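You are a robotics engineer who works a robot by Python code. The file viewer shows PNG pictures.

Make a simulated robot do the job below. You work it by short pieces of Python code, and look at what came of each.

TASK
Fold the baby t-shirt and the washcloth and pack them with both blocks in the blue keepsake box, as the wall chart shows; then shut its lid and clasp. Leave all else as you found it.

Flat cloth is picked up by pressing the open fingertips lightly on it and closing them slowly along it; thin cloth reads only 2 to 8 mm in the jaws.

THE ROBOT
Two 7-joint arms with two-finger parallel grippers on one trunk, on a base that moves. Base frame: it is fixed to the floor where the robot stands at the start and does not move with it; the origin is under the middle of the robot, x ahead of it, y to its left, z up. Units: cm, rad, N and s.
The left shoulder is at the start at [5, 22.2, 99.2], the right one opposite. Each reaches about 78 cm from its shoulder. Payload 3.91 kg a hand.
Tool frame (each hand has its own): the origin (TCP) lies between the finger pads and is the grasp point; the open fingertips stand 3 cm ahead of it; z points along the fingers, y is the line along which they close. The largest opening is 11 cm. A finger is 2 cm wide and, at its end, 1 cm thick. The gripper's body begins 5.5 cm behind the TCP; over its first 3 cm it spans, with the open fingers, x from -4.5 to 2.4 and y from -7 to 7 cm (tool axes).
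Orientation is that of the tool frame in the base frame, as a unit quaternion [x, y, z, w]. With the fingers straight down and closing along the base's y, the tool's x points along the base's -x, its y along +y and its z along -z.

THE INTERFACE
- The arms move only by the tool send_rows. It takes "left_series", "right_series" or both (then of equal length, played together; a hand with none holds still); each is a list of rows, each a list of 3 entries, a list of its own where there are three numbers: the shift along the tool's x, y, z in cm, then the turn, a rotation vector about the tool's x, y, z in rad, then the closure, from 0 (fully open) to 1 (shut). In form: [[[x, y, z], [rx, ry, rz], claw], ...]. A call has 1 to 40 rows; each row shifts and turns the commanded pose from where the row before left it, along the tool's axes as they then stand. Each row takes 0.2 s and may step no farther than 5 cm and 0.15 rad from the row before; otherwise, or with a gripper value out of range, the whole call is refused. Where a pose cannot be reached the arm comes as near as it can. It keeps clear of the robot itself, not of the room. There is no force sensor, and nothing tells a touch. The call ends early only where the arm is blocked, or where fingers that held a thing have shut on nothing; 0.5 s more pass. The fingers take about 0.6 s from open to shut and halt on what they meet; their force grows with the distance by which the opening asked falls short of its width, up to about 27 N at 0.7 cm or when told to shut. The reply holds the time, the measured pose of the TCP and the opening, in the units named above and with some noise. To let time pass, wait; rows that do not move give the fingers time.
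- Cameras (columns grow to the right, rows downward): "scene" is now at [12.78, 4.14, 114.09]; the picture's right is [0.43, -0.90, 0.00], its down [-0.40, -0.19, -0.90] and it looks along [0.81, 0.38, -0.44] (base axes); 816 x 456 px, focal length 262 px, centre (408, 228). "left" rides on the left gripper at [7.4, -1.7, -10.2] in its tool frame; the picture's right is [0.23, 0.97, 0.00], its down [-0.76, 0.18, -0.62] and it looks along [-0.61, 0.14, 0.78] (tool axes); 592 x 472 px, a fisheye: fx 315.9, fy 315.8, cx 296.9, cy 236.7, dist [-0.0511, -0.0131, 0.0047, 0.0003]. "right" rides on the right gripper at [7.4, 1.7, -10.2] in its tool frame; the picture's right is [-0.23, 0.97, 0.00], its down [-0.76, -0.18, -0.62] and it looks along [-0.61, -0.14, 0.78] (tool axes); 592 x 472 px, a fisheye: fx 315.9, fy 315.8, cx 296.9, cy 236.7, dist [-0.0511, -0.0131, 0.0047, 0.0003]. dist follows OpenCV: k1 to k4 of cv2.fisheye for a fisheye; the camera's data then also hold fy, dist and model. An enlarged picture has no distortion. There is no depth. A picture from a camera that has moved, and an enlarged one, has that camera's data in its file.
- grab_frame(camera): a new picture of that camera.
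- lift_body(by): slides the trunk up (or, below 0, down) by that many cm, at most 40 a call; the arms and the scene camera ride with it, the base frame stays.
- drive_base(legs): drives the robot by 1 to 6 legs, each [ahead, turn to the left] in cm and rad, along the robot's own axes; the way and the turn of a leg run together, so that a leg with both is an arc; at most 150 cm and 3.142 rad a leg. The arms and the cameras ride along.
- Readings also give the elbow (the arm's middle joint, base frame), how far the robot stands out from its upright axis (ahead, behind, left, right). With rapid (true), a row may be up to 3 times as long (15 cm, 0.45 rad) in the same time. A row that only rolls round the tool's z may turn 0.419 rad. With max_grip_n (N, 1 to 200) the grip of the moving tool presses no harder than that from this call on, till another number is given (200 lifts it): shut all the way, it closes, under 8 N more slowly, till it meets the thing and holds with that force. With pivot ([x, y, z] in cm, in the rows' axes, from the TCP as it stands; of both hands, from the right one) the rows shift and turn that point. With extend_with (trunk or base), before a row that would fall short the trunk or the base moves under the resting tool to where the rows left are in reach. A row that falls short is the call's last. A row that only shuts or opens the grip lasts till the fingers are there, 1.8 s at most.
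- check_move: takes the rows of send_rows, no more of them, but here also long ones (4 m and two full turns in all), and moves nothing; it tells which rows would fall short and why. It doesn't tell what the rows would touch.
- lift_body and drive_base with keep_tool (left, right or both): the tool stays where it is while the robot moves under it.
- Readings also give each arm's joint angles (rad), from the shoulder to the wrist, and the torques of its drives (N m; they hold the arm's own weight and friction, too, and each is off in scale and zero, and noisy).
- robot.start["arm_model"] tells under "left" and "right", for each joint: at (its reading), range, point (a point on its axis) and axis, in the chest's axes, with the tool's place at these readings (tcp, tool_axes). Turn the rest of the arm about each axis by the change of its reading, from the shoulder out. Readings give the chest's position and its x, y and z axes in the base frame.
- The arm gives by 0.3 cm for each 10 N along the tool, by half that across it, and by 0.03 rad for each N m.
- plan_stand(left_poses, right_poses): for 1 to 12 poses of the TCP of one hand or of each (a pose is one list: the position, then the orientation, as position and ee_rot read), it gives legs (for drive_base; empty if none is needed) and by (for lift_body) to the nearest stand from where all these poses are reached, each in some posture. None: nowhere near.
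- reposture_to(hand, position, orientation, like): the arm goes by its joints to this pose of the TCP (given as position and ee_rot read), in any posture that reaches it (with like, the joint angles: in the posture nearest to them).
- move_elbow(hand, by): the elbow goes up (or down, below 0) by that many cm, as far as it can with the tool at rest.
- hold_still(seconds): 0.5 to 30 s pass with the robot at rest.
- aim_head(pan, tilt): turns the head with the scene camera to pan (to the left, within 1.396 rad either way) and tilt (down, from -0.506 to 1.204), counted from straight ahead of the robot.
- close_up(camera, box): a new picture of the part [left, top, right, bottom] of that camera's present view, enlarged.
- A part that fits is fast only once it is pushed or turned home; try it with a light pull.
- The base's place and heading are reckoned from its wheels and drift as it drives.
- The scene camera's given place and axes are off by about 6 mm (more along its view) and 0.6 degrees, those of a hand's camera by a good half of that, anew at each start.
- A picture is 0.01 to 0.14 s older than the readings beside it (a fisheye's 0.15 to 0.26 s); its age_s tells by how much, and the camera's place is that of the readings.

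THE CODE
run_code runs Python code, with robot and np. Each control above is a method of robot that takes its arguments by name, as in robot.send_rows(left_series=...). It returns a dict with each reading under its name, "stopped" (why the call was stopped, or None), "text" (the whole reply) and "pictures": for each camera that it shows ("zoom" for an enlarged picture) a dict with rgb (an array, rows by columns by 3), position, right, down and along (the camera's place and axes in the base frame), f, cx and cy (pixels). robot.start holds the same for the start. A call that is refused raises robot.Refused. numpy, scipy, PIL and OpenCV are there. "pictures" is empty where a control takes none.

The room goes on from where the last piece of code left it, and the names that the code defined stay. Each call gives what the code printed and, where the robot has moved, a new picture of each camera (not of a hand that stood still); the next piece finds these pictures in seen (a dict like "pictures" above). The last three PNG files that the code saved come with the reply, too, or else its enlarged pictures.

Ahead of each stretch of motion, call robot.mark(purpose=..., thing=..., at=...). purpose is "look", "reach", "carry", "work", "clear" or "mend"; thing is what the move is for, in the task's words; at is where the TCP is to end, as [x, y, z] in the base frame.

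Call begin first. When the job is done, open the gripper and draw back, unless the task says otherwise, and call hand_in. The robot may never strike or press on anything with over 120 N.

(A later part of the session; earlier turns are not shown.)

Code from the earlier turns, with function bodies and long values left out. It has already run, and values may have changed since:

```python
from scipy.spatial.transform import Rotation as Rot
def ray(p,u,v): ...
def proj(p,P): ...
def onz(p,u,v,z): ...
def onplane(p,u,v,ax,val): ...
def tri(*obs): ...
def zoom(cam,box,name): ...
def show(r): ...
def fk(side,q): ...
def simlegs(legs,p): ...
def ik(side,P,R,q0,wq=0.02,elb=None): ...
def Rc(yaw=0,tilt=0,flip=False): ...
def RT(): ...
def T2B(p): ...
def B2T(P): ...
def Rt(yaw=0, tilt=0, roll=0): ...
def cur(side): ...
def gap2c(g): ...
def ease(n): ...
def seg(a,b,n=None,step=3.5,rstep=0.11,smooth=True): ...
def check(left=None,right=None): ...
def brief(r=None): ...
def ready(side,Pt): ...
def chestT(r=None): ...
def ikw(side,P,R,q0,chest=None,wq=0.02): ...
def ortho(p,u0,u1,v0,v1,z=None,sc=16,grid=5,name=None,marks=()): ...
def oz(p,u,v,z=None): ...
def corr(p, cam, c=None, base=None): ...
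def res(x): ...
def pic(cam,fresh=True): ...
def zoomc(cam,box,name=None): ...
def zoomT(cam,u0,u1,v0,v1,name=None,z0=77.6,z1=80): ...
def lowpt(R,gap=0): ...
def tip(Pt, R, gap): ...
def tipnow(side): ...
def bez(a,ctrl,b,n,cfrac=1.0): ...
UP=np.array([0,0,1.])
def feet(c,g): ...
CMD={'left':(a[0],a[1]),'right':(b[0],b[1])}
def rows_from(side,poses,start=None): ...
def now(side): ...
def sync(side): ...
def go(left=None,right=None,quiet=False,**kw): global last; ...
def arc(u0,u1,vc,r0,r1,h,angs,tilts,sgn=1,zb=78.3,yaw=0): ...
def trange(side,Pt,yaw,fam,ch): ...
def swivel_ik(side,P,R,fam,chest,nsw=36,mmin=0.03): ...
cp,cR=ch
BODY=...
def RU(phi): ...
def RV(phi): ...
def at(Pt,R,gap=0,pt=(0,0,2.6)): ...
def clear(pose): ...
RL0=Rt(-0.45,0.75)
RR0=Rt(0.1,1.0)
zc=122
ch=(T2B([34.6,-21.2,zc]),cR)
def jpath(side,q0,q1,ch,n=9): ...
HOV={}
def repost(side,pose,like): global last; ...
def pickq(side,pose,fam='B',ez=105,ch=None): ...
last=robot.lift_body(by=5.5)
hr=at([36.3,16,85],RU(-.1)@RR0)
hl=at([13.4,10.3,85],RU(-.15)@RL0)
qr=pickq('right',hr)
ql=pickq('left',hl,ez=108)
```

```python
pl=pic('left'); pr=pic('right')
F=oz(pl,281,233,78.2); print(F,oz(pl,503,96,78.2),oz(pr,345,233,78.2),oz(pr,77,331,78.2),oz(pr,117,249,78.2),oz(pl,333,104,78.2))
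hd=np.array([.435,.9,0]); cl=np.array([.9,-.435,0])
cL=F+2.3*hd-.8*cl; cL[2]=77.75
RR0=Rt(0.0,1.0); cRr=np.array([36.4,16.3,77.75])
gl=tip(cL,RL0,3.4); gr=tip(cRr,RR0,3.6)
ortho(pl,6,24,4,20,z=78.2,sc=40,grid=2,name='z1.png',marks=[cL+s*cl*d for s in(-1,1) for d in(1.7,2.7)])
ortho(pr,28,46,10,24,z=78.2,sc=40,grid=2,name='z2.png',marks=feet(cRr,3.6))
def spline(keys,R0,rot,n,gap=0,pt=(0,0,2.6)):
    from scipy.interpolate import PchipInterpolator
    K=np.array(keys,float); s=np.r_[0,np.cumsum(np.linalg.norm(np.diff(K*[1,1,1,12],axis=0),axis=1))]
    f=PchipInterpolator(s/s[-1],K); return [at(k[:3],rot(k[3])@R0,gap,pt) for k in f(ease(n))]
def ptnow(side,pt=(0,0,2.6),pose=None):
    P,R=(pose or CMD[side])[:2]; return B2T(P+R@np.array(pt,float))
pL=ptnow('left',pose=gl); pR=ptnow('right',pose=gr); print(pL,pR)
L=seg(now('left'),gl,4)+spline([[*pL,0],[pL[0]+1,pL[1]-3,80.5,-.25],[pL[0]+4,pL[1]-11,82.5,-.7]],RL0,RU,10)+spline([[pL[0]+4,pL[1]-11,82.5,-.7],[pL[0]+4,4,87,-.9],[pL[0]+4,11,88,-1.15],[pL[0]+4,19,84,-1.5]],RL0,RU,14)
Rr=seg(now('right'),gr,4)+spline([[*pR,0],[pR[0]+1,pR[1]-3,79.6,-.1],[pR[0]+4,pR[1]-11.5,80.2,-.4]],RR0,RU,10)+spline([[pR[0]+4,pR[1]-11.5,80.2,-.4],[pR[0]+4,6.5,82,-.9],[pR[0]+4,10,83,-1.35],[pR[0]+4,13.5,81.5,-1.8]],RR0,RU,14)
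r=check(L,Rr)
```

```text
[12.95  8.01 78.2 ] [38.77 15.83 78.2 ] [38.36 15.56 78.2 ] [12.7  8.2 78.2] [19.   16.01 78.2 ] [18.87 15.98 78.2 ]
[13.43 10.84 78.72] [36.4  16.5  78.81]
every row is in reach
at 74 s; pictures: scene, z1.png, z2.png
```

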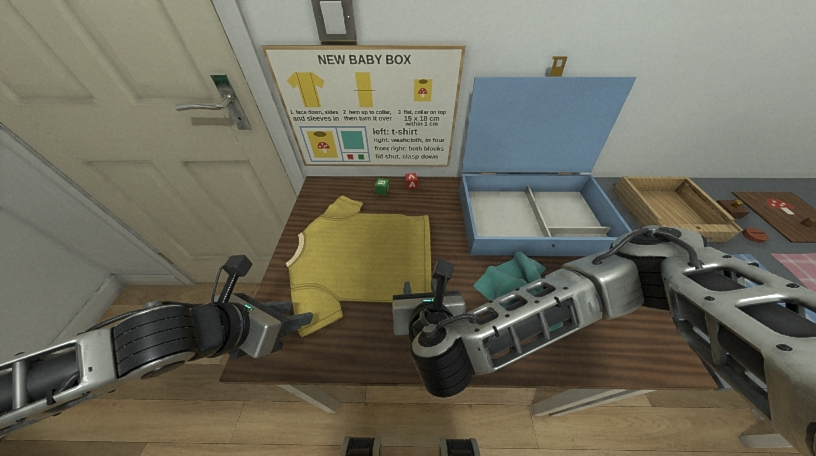

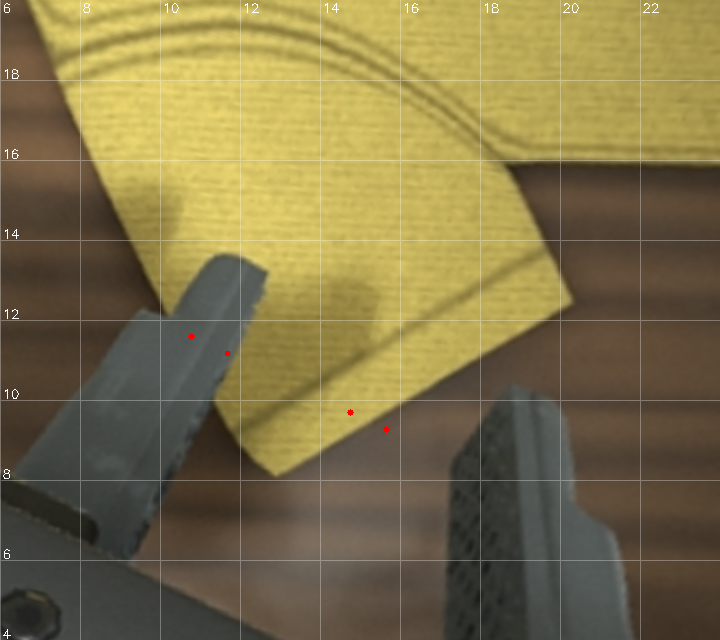

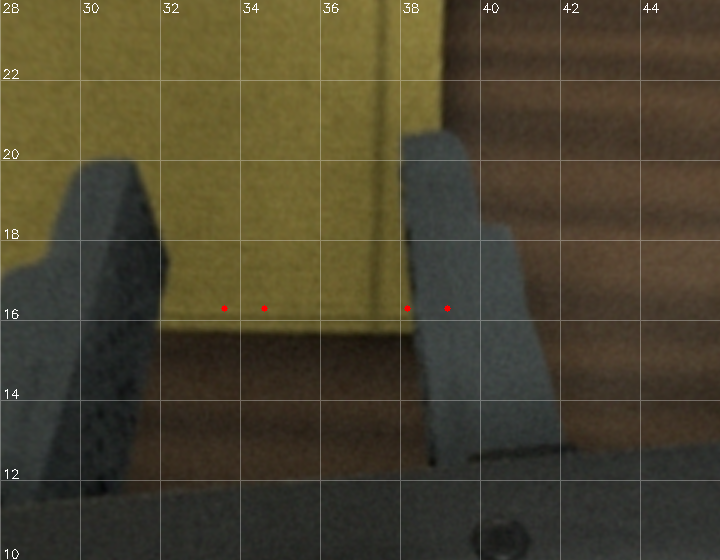

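```python
cL=cL+np.array([0.1,0.25,0]); cRr=np.array([36.4,16.4,77.75])
gl=tip(cL,RL0,3.4); gr=tip(cRr,RR0,3.6)
robot.mark(purpose="reach", thing="baby t-shirt", at=gl[0].tolist())
go(seg(now('left'),gl,6),seg(now('right'),gr,6))
def closing(pose,n=7,shift=np.zeros(3)):
    P,R,c=pose; return [(P+shift*k/n,R,c+(1-c)*k/n) for k in range(1,n+1)]+[(P+shift,R,1.0)]
if all(0.1<cur(sd)[0][2]-CMD[sd][0][2]<0.8 for sd in CMD):
    robot.mark(purpose="work", thing="baby t-shirt", at=gl[0].tolist())
    go(closing(now('left')),closing(now('right')))
    zz=zoomT('scene',-1,46,2,52); ortho(zz,-2,46,2,54,z=78.2,sc=16,name='z1.png')
```

```text
stopped None t 76.2 chest [ 34.6  -21.3  119.52]
left [12.83  9.47 81.06] gap 3.38 q [-0.37  1.07 -0.54  2.25  0.07 -0.63 -2.4 ] elb [-13.3  -20.13 104.7 ] tq [-0.88  6.04  1.8   0.57  0.01 -0.25  0.03]
right [36.33 14.45 80.56] gap 3.56 q [ 0.91  0.24 -2.05  1.85 -0.21 -1.69 -1.12] elb [ 62.1    6.46 100.8 ] tq [ 6.88 -0.98  2.55  0.82  0.68  0.83 -0.09]
left tip [13.42 10.66 78.19] lag [ 0.07 -0.03  0.43] 0.01
right tip [36.32 16.47 78.13] lag [-0.07  0.03  0.35] 0.017
stopped None t 79.4 chest [ 34.59 -21.29 119.5 ]
left [12.89  9.51 81.06] gap 0.29 q [-0.36  1.06 -0.55  2.25  0.06 -0.64 -2.4 ] elb [-13.18 -20.21 104.6 ] tq [-0.19  5.22  1.53  0.66  0.02 -0.28 -0.01]
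right [36.32 14.48 80.57] gap 0.25 q [ 0.91  0.24 -2.05  1.86 -0.21 -1.69 -1.12] elb [ 62.1    6.46 100.8 ] tq [ 6.91 -0.51  1.73  0.93  0.73  0.42 -0.14]
left tip [13.47 10.72 78.2 ] lag [0.14 0.02 0.43] 0.013
right tip [36.31 16.51 78.15] lag [-0.08  0.06  0.36] 0.019
at 79 s; pictures: scene, right, left, z1.png
```

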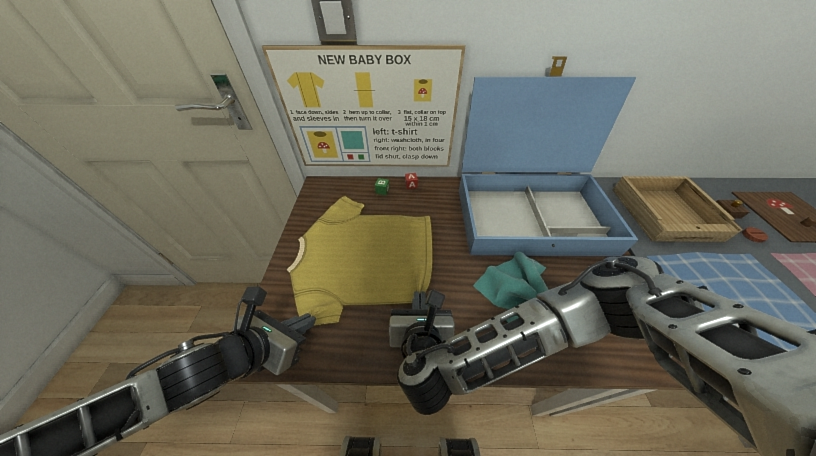

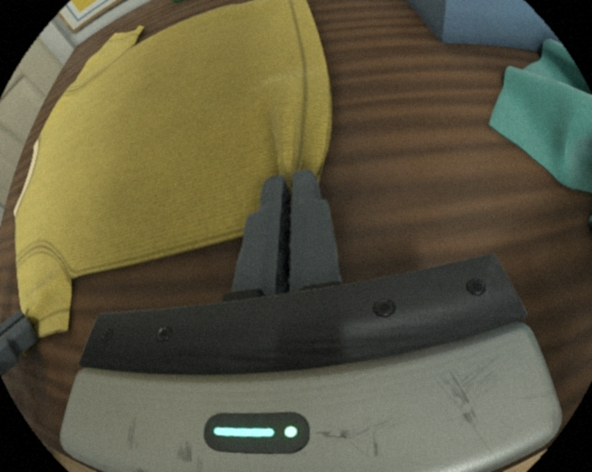

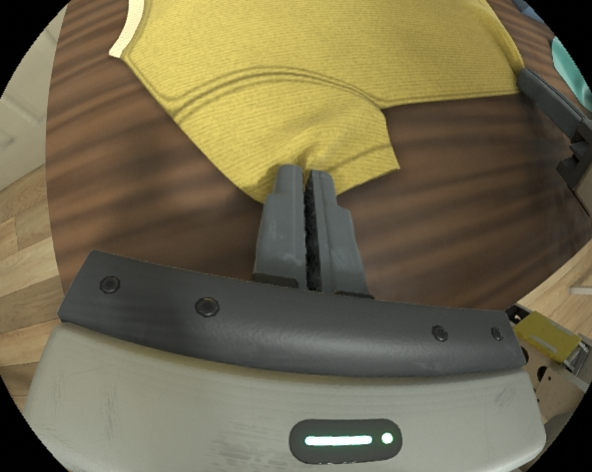

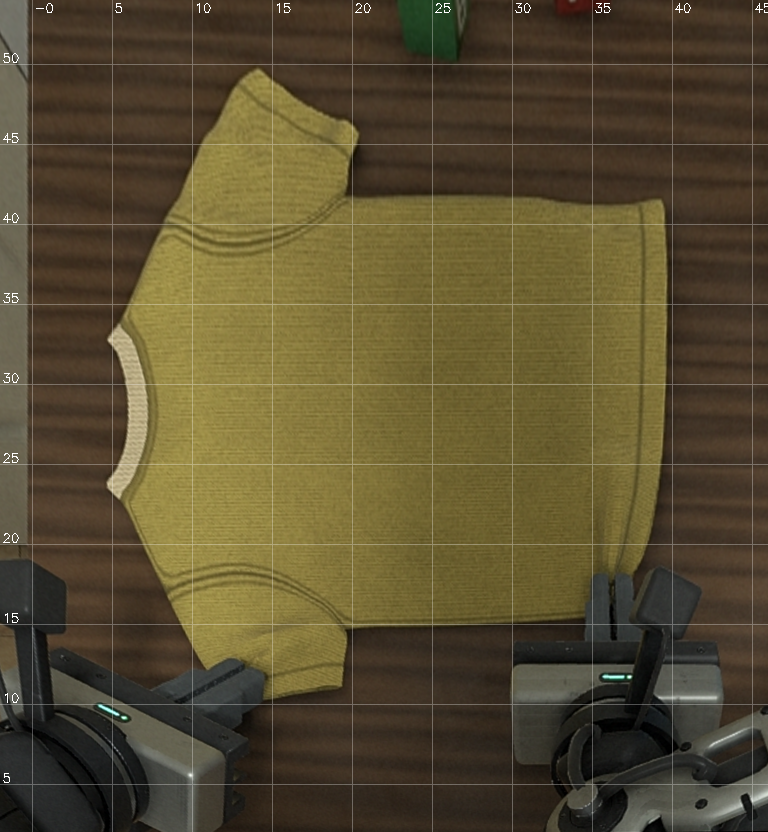

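```python
pL=ptnow('left'); pR=ptnow('right')
L=spline([[*pL,0],[pL[0]+1.2,pL[1]-1.2,79.8,-.1],[pL[0]+3.6,pL[1]-6,81,-.4],[pL[0]+4,pL[1]-11.2,82.0,-.7]],RL0,RU,12)
Rr=spline([[*pR,0],[pR[0]+1.2,pR[1]-1.3,79.5,-.05],[pR[0]+3.6,pR[1]-6.2,79.9,-.2],[pR[0]+4,pR[1]-11.8,80.1,-.35]],RR0,RU,12)
r=check(L,Rr)
if 'short' not in r['text']:
    robot.mark(purpose="work", thing="baby t-shirt", at=L[-1][0].tolist())
    go(L,Rr)
    zz=zoomT('scene',2,50,-3,42); ortho(zz,2,50,-4,42,z=78.2,sc=18,name='z1.png')
```

```text
right hand would fall short: row 11, 12 (row 11: the arm would meet the robot's body; short by 0.3 cm and 0.017 rad; the last pose is in reach with the trunk moved by -10.0 cm; with extend_with the robot looks for a place from which the rows are in reach)
at 80 s; pictures: scene
```

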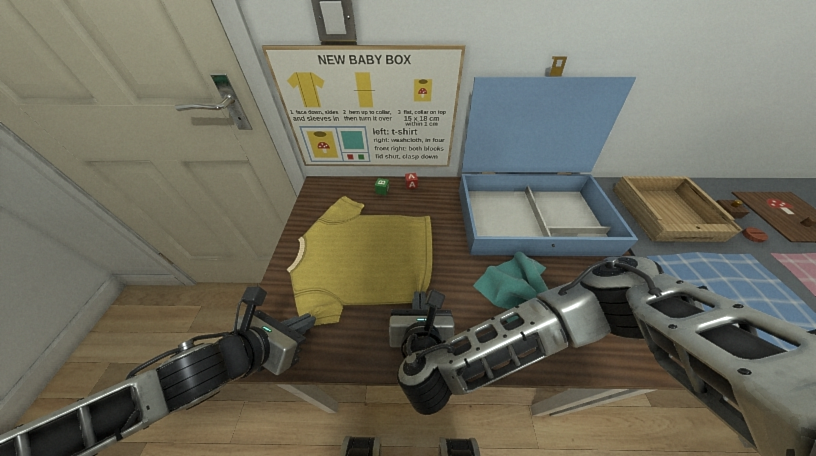

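```python
Rr=spline([[*pR,0],[pR[0]+1.2,pR[1]-1.3,79.5,-.07],[pR[0]+3.6,pR[1]-6.2,80.1,-.3],[pR[0]+4,pR[1]-11.6,80.5,-.52]],RR0,RU,12)
r=check(L,Rr)
if 'short' not in r['text']:
    robot.mark(purpose="work", thing="baby t-shirt", at=L[-1][0].tolist())
    go(L,Rr)
    zz=zoomT('scene',2,50,-3,42); ortho(zz,2,50,-4,42,z=78.2,sc=18,name='z1.png')
```

```text
every row is in reach
stopped None t 82.4 chest [ 34.57 -21.19 119.52]
left [16.72 -0.07 84.55] gap 0.29 q [-0.04  1.07 -0.68  2.46  0.86 -1.31 -2.44] elb [-13.29 -15.46 104.2 ] tq [2.28 5.07 2.75 2.78 0.02 0.22 0.01]
right [40.4   3.9  82.83] gap 0.25 q [ 0.89  0.43 -1.91  2.28  0.25 -1.74 -1.22] elb [ 67.51   5.05 101.5 ] tq [ 8.93  0.21  4.04  2.48 -0.42 -0.19 -0.2 ]
left tip [17.28 -1.01 81.58] lag [-0.04  0.03  0.07] 0.005
right tip [40.39  4.41 79.71] lag [0.   0.1  0.02] 0.007
at 82 s; pictures: scene, right, left, z1.png
```

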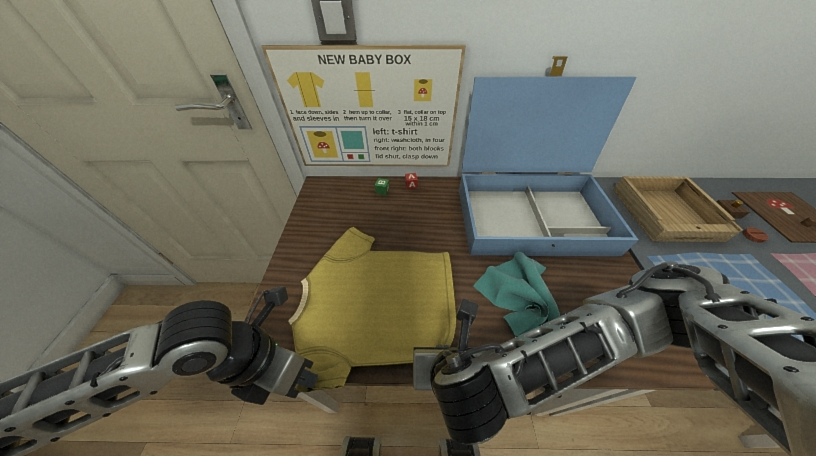

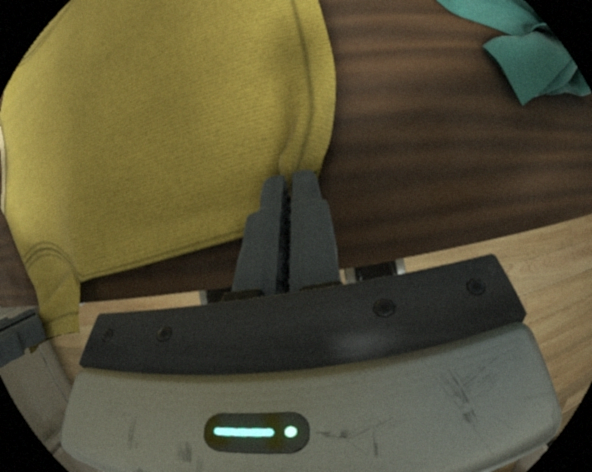

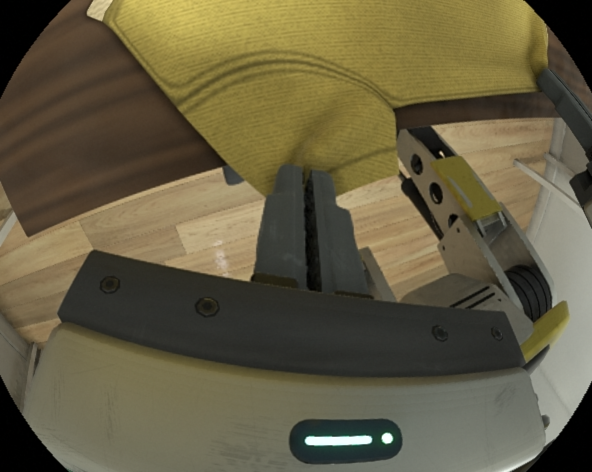

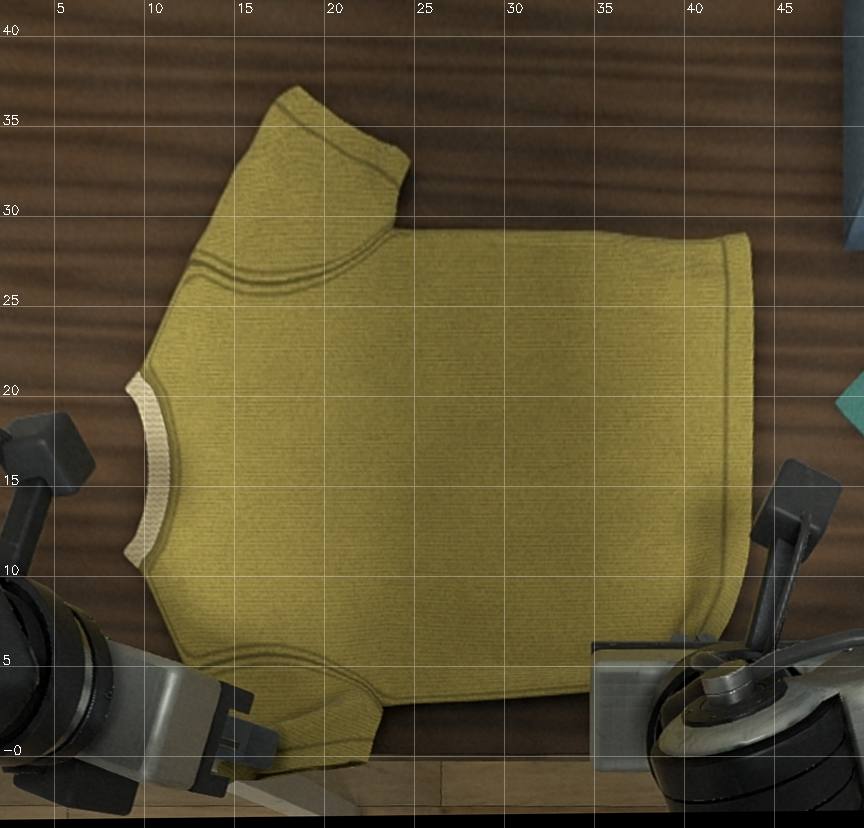

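```python
def foldarc(u0,u1,vc,zc,r0,r1,th0,th1,ph0,ph1,R0,n,sgn=1,thsat=None,gap=0):
    out=[]
    for t in ease(n):
        th=th0+(th1-th0)*t; r=r0+(r1-r0)*t
        tt=t if thsat is None else np.sin(min(1,t*(th1-th0)/(thsat-th0))*np.pi/2)*0.5+0.5*min(1,t*(th1-th0)/(thsat-th0))
        ph=ph0+(ph1-ph0)*tt
        out.append(at([u0+(u1-u0)*t,vc-sgn*r*np.cos(th),zc+r*np.sin(th)],RU(-sgn*ph)@R0,gap))
    return out
pL=ptnow('left'); pR=ptnow('right'); vc,zc=8.7,78.6
rl=np.hypot(pL[1]-vc,pL[2]-zc); r_r=np.hypot(pR[1]-vc,pR[2]-zc); tl=np.arctan2(pL[2]-zc,vc-pL[1]); tr_=np.arctan2(pR[2]-zc,vc-pR[1]); print(rl,r_r,np.degrees([tl,tr_]))
L=foldarc(pL[0],pL[0],vc,zc,rl,rl-.2,tl,np.radians(125),.7,1.55,RL0,15)
Rr=foldarc(pR[0],pR[0]+.3,vc,zc,r_r,r_r,tr_,np.radians(125),.52,1.85,RR0,15)
print(max(np.linalg.norm(x[1]) for x in rows_from('right',Rr)),clear(L[-1]),clear(Rr[-1]))
r=check(L,Rr)
if 'short' not in r['text']:
    robot.mark(purpose="work", thing="baby t-shirt", at=L[-1][0].tolist())
    go(L,Rr)
    zz=zoomT('scene',4,50,-1,34,'z2.png'); ortho(zz,2,50,-4,42,z=78.4,sc=18,name='z1.png')
```

```text
9.445077093562752 4.156023441313717 [21.1 27.2]
0.11073481481481492 (np.float64(84.8), np.float64(84.7)) (np.float64(81.0), np.float64(81.5))
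every row is in reach
stopped None t 85.9 chest [ 34.58 -21.21 119.55]
left [16.78 15.86 87.89] gap 0.29 q [ 0.95  0.6  -1.19  1.25  1.84 -1.9  -2.69] elb [ -3.08   4.95 105.3 ] tq [10.84  2.43  4.58  1.12  0.45 -0.21  0.08]
right [40.65 13.05 83.78] gap 0.25 q [ 1.03  0.23 -1.48  1.11  1.77 -1.84 -2.22] elb [ 61.53   9.2  104.6 ] tq [17.02 -0.29  5.67  1.15  0.43 -0.54 -0.1 ]
left tip [17.98 14.41 85.35] lag [ 0.02 -0.01  0.08] 0.006
right tip [40.66 11.46 81.04] lag [-0.05  0.01  0.06] 0.006
at 86 s; pictures: scene, right, left, z2.png, z1.png
```

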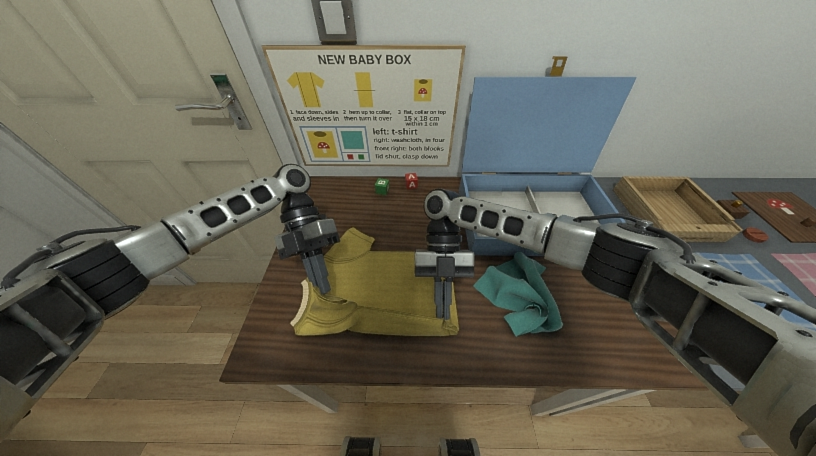

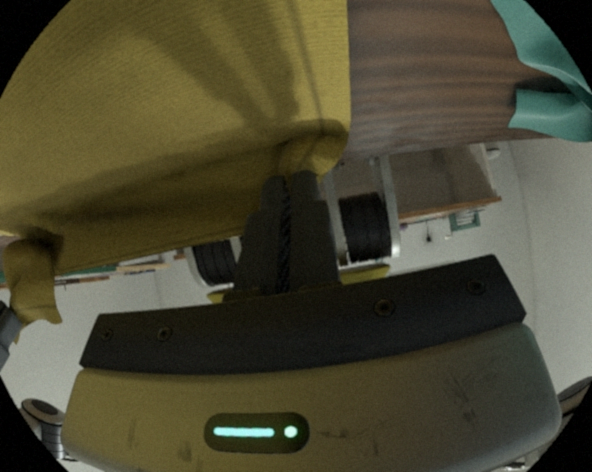

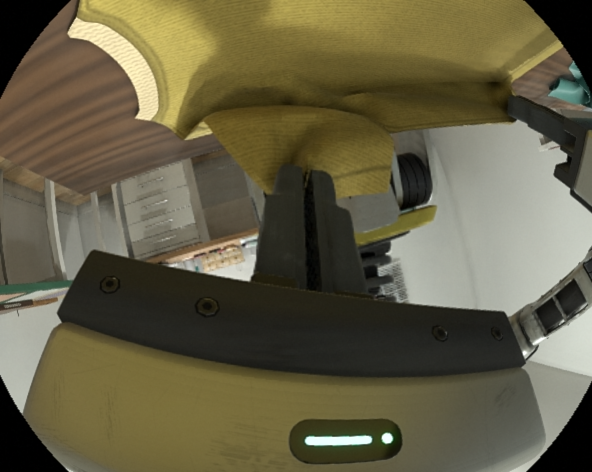

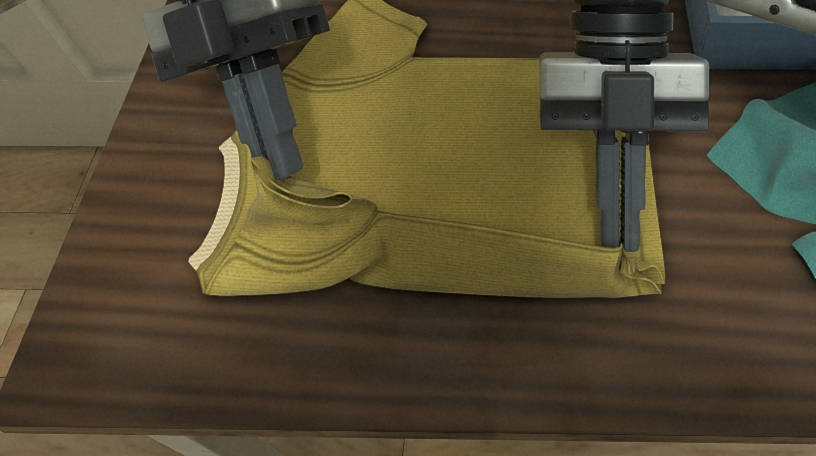

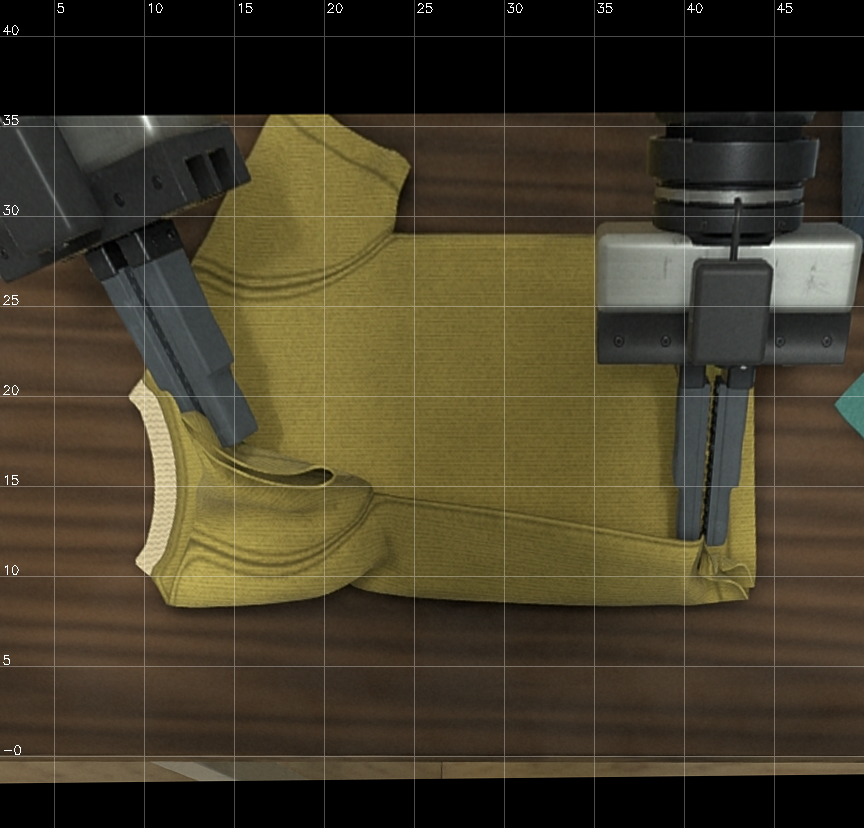

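```python
RLe=CMD['left'][1]; RRe=CMD['right'][1]
L=bez(now('left'),[at([18.2,16.2,84.8],RLe)[0]],at([18.7,17.2,82.2],RLe),6)
Rr=seg(now('right'),at([40.4,11.2,81.0],RRe),6)
print(clear(L[-1]),clear(Rr[-1]))
r=check(L,Rr)
if 'short' not in r['text']:
    robot.mark(purpose="work", thing="baby t-shirt", at=L[-1][0].tolist())
    go(L,Rr)
    zz=zoomT('scene',4,50,-1,34,'z2.png'); ortho(zz,2,50,0,36,z=78.4,sc=18,name='z1.png')
```

```text
(np.float64(80.9), np.float64(80.7)) (np.float64(80.0), np.float64(80.5))
every row is in reach
stopped None t 87.9 chest [ 34.55 -21.19 119.55]
left [17.92 19.06 83.88] gap 0.29 q [ 0.98  0.42 -1.23  0.9   1.76 -1.91 -2.87] elb [  1.91   7.23 104.4 ] tq [11.55  1.49  3.59  1.06  0.5  -0.3   0.09]
right [40.32 13.18 82.69] gap 0.25 q [ 1.02  0.2  -1.48  1.06  1.76 -1.83 -2.25] elb [ 60.74   9.06 104.2 ] tq [16.74 -0.35  5.29  1.26  0.52 -0.62 -0.13]
left tip [19.13 17.59 81.35] lag [-0.   -0.01  0.04] 0.004
right tip [40.32 11.6  79.95] lag [-0.08  0.03 -0.03] 0.007
at 88 s; pictures: scene, right, left, z2.png, z1.png
```

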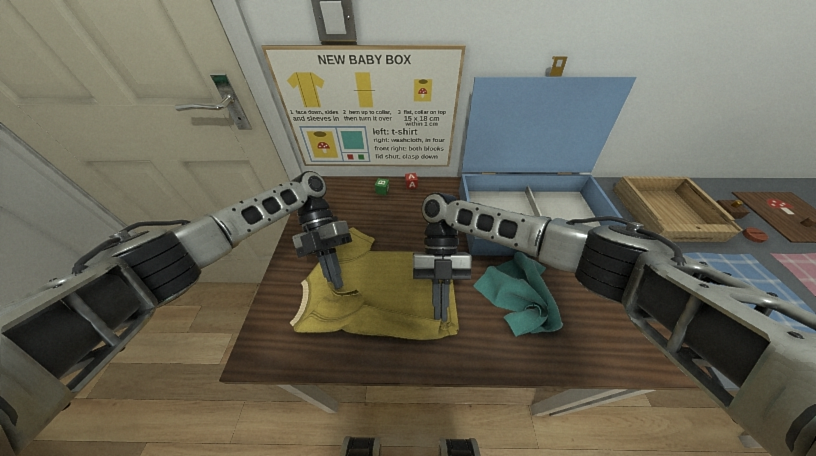

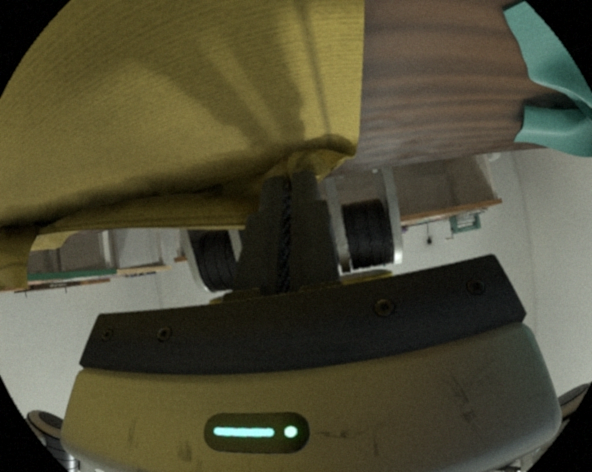

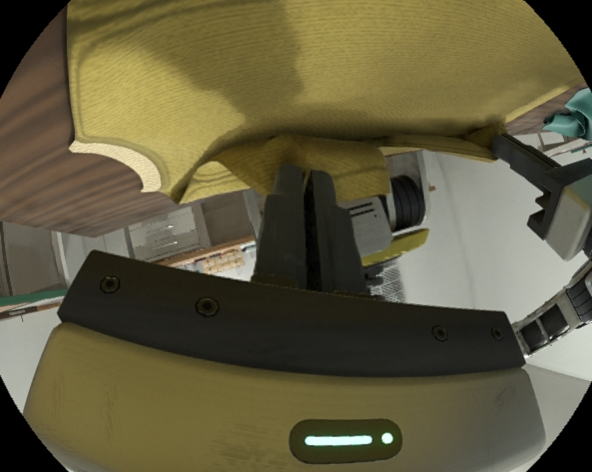

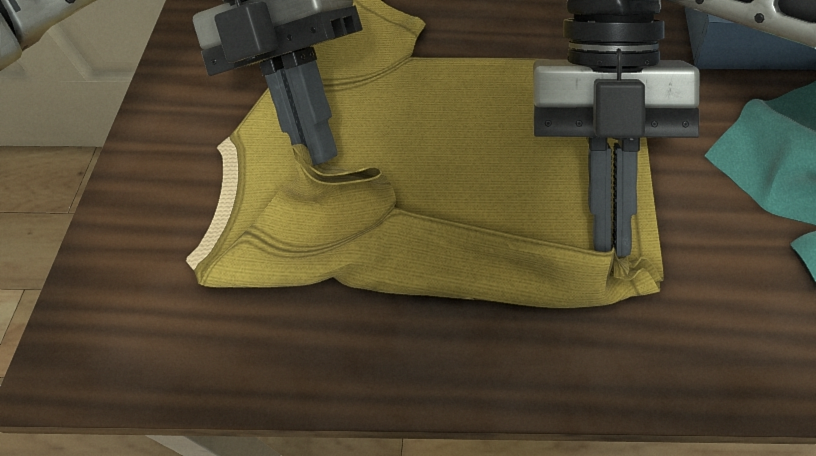

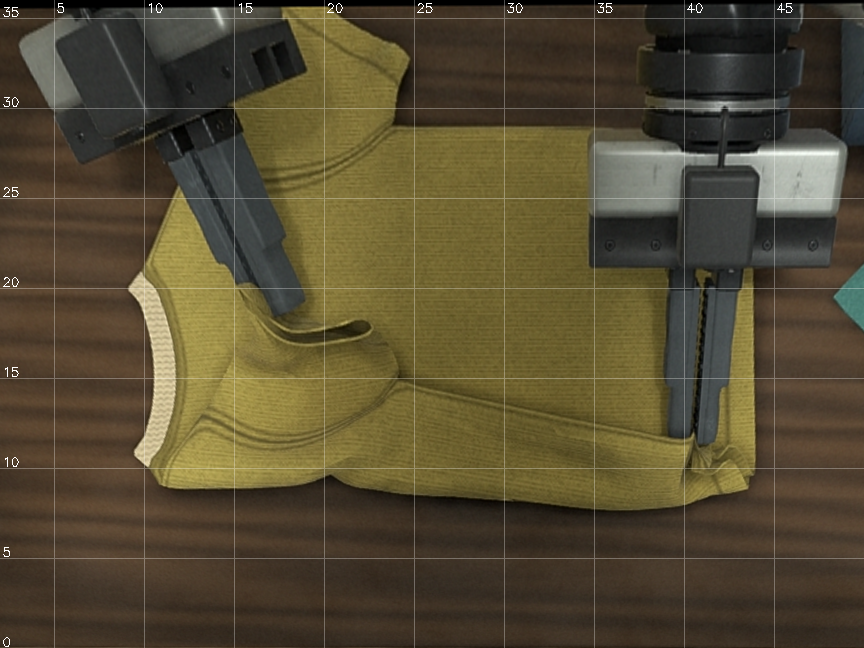

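```python
l1=at([18.7,17.4,82.0],RLe); r1=at([40.5,12.0,80.9],RRe)
l2=at([18.7,17.7,82.0],RLe,3.0); r2=at([40.5,12.2,80.9],RRe,3.6)
l3=at([18.5,23,85.5],RU(.45)@RLe,3.4); r3=at([40.6,17.5,84.5],RU(.45)@RRe,3.6)
L=seg(now('left'),l1,2)+seg(l1,l2,4,smooth=False)+[l2]+seg(l2,l3,6)
Rr=seg(now('right'),r1,2)+seg(r1,r2,4,smooth=False)+[r2]+seg(r2,r3,6)
r=check(L,Rr)
if 'short' not in r['text']:
    robot.mark(purpose="clear", thing="baby t-shirt", at=L[-1][0].tolist())
    go(L,Rr)
    zz=zoomT('scene',4,50,-1,38,'z2.png'); ortho(zz,2,50,0,40,z=78.4,sc=18,name='z1.png')
```

```text
every row is in reach
stopped None t 97.0 chest [ 34.57 -21.2  119.66]
left [17.76 23.92 87.83] gap 3.35 q [ 1.03  0.58 -1.16  1.26  1.59 -1.67 -2.81] elb [ -2.49   6.27 106.9 ] tq [11.56  1.72  4.95  0.91  0.37 -0.04  0.02]
right [40.5  18.5  86.85] gap 3.6 q [ 1.16  0.33 -1.48  1.38  1.55 -1.66 -2.09] elb [ 64.37  10.39 108.3 ] tq [16.92  0.04  6.77  0.91  0.24 -0.15 -0.12]
left tip [18.96 23.69 84.91] lag [ 0.04 -0.06  0.04] 0.006
right tip [40.51 18.25 83.7 ] lag [-0.1  -0.01 -0.04] 0.007
at 97 s; pictures: scene, right, left, z2.png, z1.png
```

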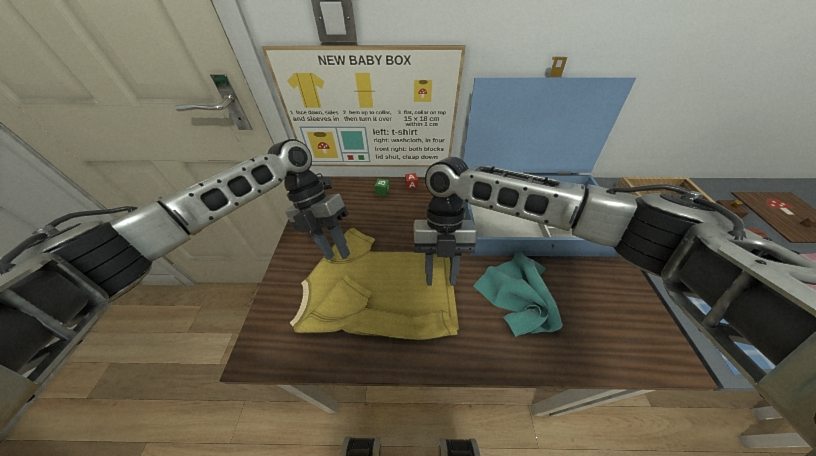

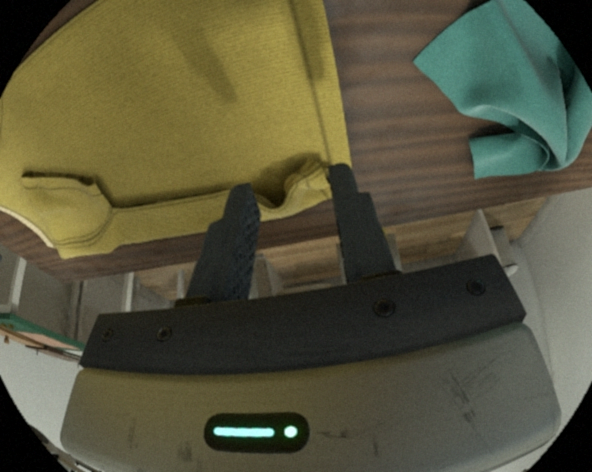

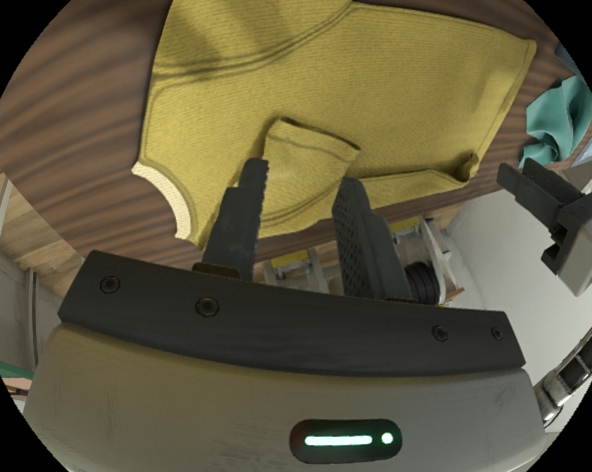

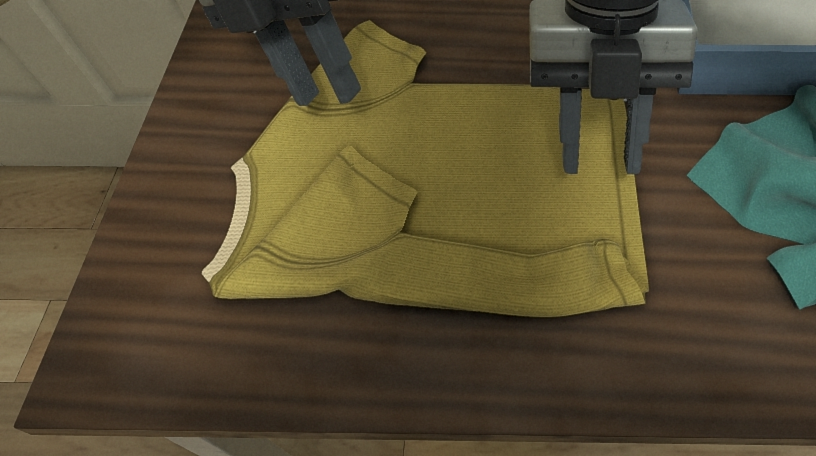

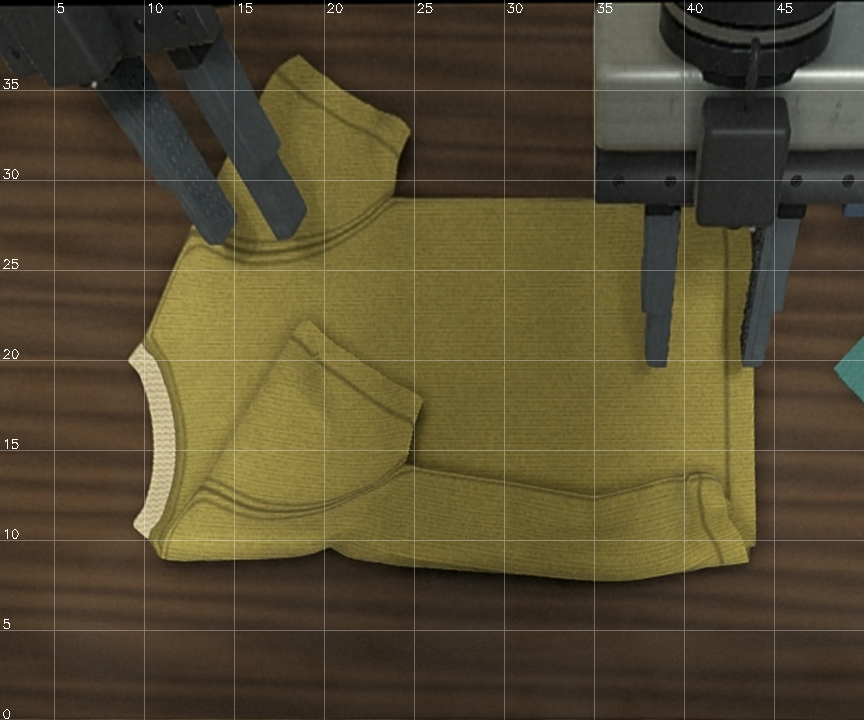

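```python
for zc in (119.6,114,109):
    ch=(T2B([34.6,-21.2,zc]),cR); print('---',zc)
    for sd,P,yaw in [('left',[19,34.7,78],.3),('left',[19,34.7,78],.7),('left',[19,14,81.5],0),('left',[19,14,81.5],-.4),('right',[41.3,28.3,78],0),('right',[41.3,28.3,78],-.3),('right',[41,20,80.5],0)]:
        print(sd,P,yaw,trange(sd,P,yaw,'B',ch))
```

```text
--- 119.6
left [19, 34.7, 78] 0.3 (np.float64(-0.2), np.float64(1.4))
left [19, 34.7, 78] 0.7 (np.float64(-0.2), np.float64(1.4))
left [19, 14, 81.5] 0 (np.float64(-1.1), np.float64(1.4))
left [19, 14, 81.5] -0.4 (np.float64(-1.0), np.float64(1.4))
right [41.3, 28.3, 78] 0 (np.float64(-0.4), np.float64(1.4))
right [41.3, 28.3, 78] -0.3 (np.float64(-0.4), np.float64(1.4))
right [41, 20, 80.5] 0 (np.float64(-0.8), np.float64(1.4))
--- 114
left [19, 34.7, 78] 0.3 (np.float64(-0.3), np.float64(1.4))
left [19, 34.7, 78] 0.7 (np.float64(-0.3), np.float64(1.4))
left [19, 14, 81.5] 0 (np.float64(-1.1), np.float64(1.4))
left [19, 14, 81.5] -0.4 (np.float64(-1.1), np.float64(1.4))
right [41.3, 28.3, 78] 0 (np.float64(-0.4), np.float64(1.4))
right [41.3, 28.3, 78] -0.3 (np.float64(-0.5), np.float64(1.4))
right [41, 20, 80.5] 0 (np.float64(-0.9), np.float64(1.4))
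--- 109
left [19, 34.7, 78] 0.3 (np.float64(-0.3), np.float64(1.4))
left [19, 34.7, 78] 0.7 (np.float64(-0.4), np.float64(1.4))
left [19, 14, 81.5] 0 (np.float64(-1.1), np.float64(1.4))
left [19, 14, 81.5] -0.4 (np.float64(-1.1), np.float64(1.4))
right [41.3, 28.3, 78] 0 (np.float64(-0.5), np.float64(1.4))
right [41.3, 28.3, 78] -0.3 (np.float64(-0.6), np.float64(1.4))
right [41, 20, 80.5] 0 (np.float64(-0.9), np.float64(1.4))
at 97 s; pictures: none, as the robot has not moved
```

```python
RL1=Rt(0.3,-0.15); RR1=Rt(0,-0.33)
hl=tip([19.2,34.6,81.5],RL1,3.4); hr=tip([41.2,28.2,81.5],RR1,3.6)
L=bez(now('left'),[hl[0]+UP*3],hl,8); Rr=bez(now('right'),[hr[0]+UP*3],hr,8)
gl=tip([19.2,34.6,77.75],RL1,3.4); gr=tip([41.2,28.2,77.75],RR1,3.6)
pL=ptnow('left',pose=gl); pR=ptnow('right',pose=gr)
L2=foldarc(pL[0],pL[0],23,78.6,pL[1]-23,10,0,np.radians(150),0,1.45,RL1,16,sgn=-1)
R2=foldarc(pR[0],pR[0],23,78.6,pR[1]-23,4.3,0,np.radians(140),0,1.55,RR1,16,sgn=-1)
print(clear(L2[-1]),clear(R2[-1]))
r=check(L+[gl]+L2,Rr+[gr]+R2)
r=check(L,Rr)
if 'short' not in r['text']:
    robot.mark(purpose="reach", thing="baby t-shirt", at=L[-1][0].tolist())
    go(L,Rr)
    pl=pic('left'); pr=pic('right')
    cl=np.array([np.cos(.3),np.sin(.3),0])
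    ortho(pl,10,30,24,42,z=78.3,sc=36,grid=2,name='z1.png',marks=[np.array([19.2,34.6,0])+s*cl*d for s in(-1,1) for d in(1.7,2.7)])
    ortho(pr,30,50,20,36,z=78.3,sc=36,grid=2,name='z2.png',marks=feet([41.2,28.2],3.6))
```

```text
(np.float64(82.3), np.float64(81.0)) (np.float64(80.3), np.float64(79.9))
every row is in reach
every row is in reach
stopped None t 99.2 chest [ 34.57 -21.19 119.59]
left [19.36 34.03 84.6 ] gap 3.35 q [ 1.18  0.25 -1.31  0.77  1.3  -1.51 -2.36] elb [  6.74  10.99 108.8 ] tq [14.56 -0.59  3.61  0.52  0.08 -0.06 -0.03]
right [41.13 28.17 84.65] gap 3.6 q [ 1.21  0.1  -1.47  0.8   1.48 -1.62 -2.45] elb [ 57.84  11.81 109.2 ] tq [19.69 -0.47  4.86  0.65  0.18 -0.31 -0.14]
left tip [19.21 34.54 81.48] lag [ 0.   -0.05 -0.02] 0.002
right tip [41.14 28.14 81.49] lag [-0.07 -0.05 -0.01] 0.004
at 99 s; pictures: scene, right, left, z1.png, z2.png
```

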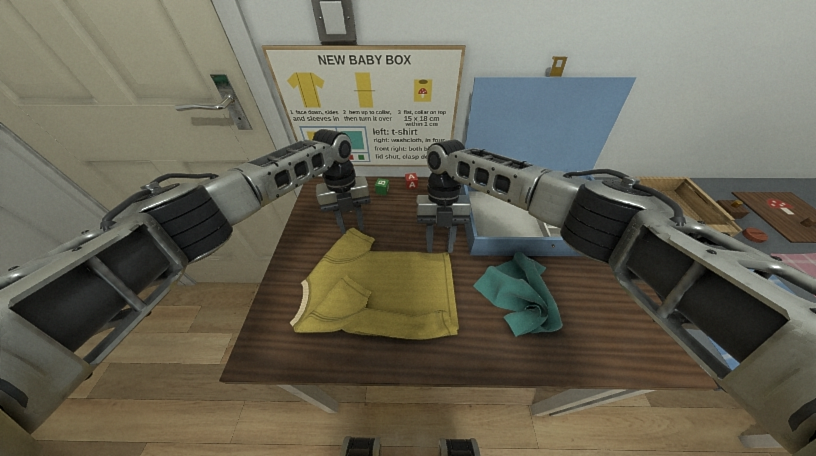

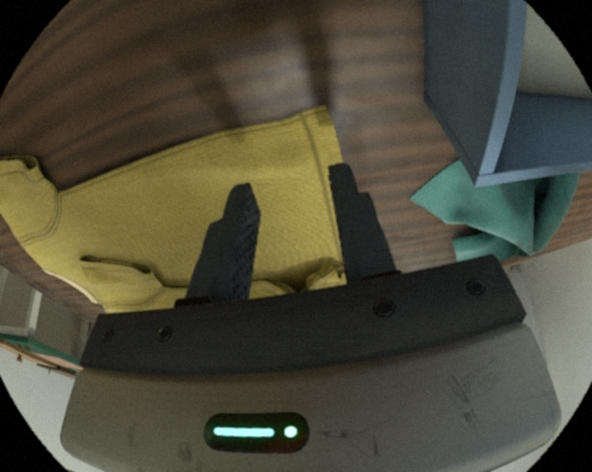

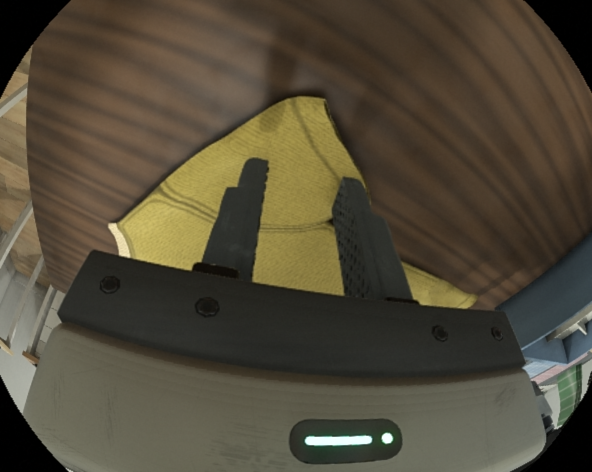

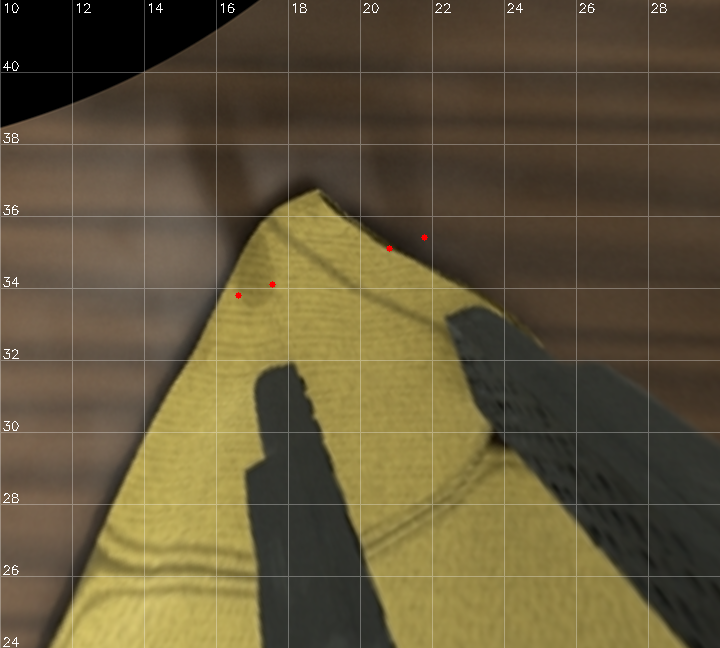

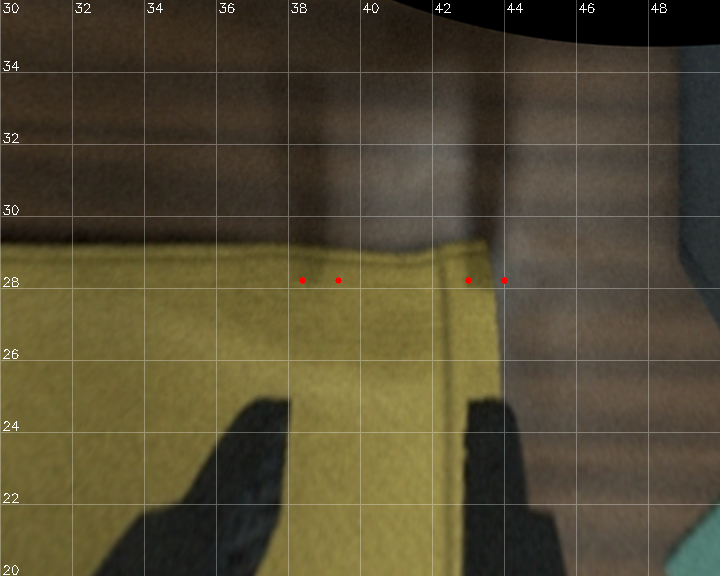

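```python
gl=tip([18.7,34.9,77.75],RL1,3.2); gr=tip([41.45,28.7,77.75],RR1,3.2)
robot.mark(purpose="reach", thing="baby t-shirt", at=gl[0].tolist())
go(seg(now('left'),gl,5),seg(now('right'),gr,5))
if all(0.1<cur(sd)[0][2]-CMD[sd][0][2]<0.8 for sd in CMD):
    robot.mark(purpose="work", thing="baby t-shirt", at=gl[0].tolist())
    go(closing(now('left')),closing(now('right')))
    zz=zoomT('scene',4,50,-1,38); ortho(zz,2,50,0,40,z=78.4,sc=18,name='z1.png')
```

```text
stopped None t 100.7 chest [ 34.58 -21.37 119.62]
left [18.96 34.35 81.31] gap 3.13 q [ 1.14  0.17 -1.31  0.59  1.28 -1.44 -2.46] elb [  8.98  10.97 107.8 ] tq [10.31 -0.09  1.71 -0.38 -0.28  0.42  0.06]
right [41.39 28.68 81.32] gap 3.02 q [ 1.16  0.02 -1.48  0.59  1.45 -1.56 -2.57] elb [ 55.19  11.26 108.  ] tq [15.47 -0.97  2.3   0.01 -0.09  0.87 -0.18]
left tip [18.81 34.87 78.19] lag [ 0.1  -0.04  0.44] 0.006
right tip [41.4  28.65 78.16] lag [-0.06 -0.04  0.41] 0.005
stopped None t 103.9 chest [ 34.59 -21.33 119.6 ]
left [18.99 34.41 81.31] gap 0.36 q [ 1.14  0.18 -1.3   0.6   1.28 -1.44 -2.45] elb [  8.88  10.95 107.8 ] tq [ 9.72  0.38  1.73 -0.47 -0.21  0.19  0.03]
right [41.32 28.74 81.33] gap 0.29 q [ 1.16  0.02 -1.48  0.61  1.44 -1.56 -2.56] elb [ 55.39  11.29 107.9 ] tq [14.74 -0.45  1.97 -0.21  0.02  0.22 -0.17]
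left tip [18.83 34.95 78.2 ] lag [0.13 0.03 0.44] 0.006
right tip [41.33 28.75 78.17] lag [-0.13  0.02  0.42] 0.012
at 104 s; pictures: scene, right, left, z1.png
```

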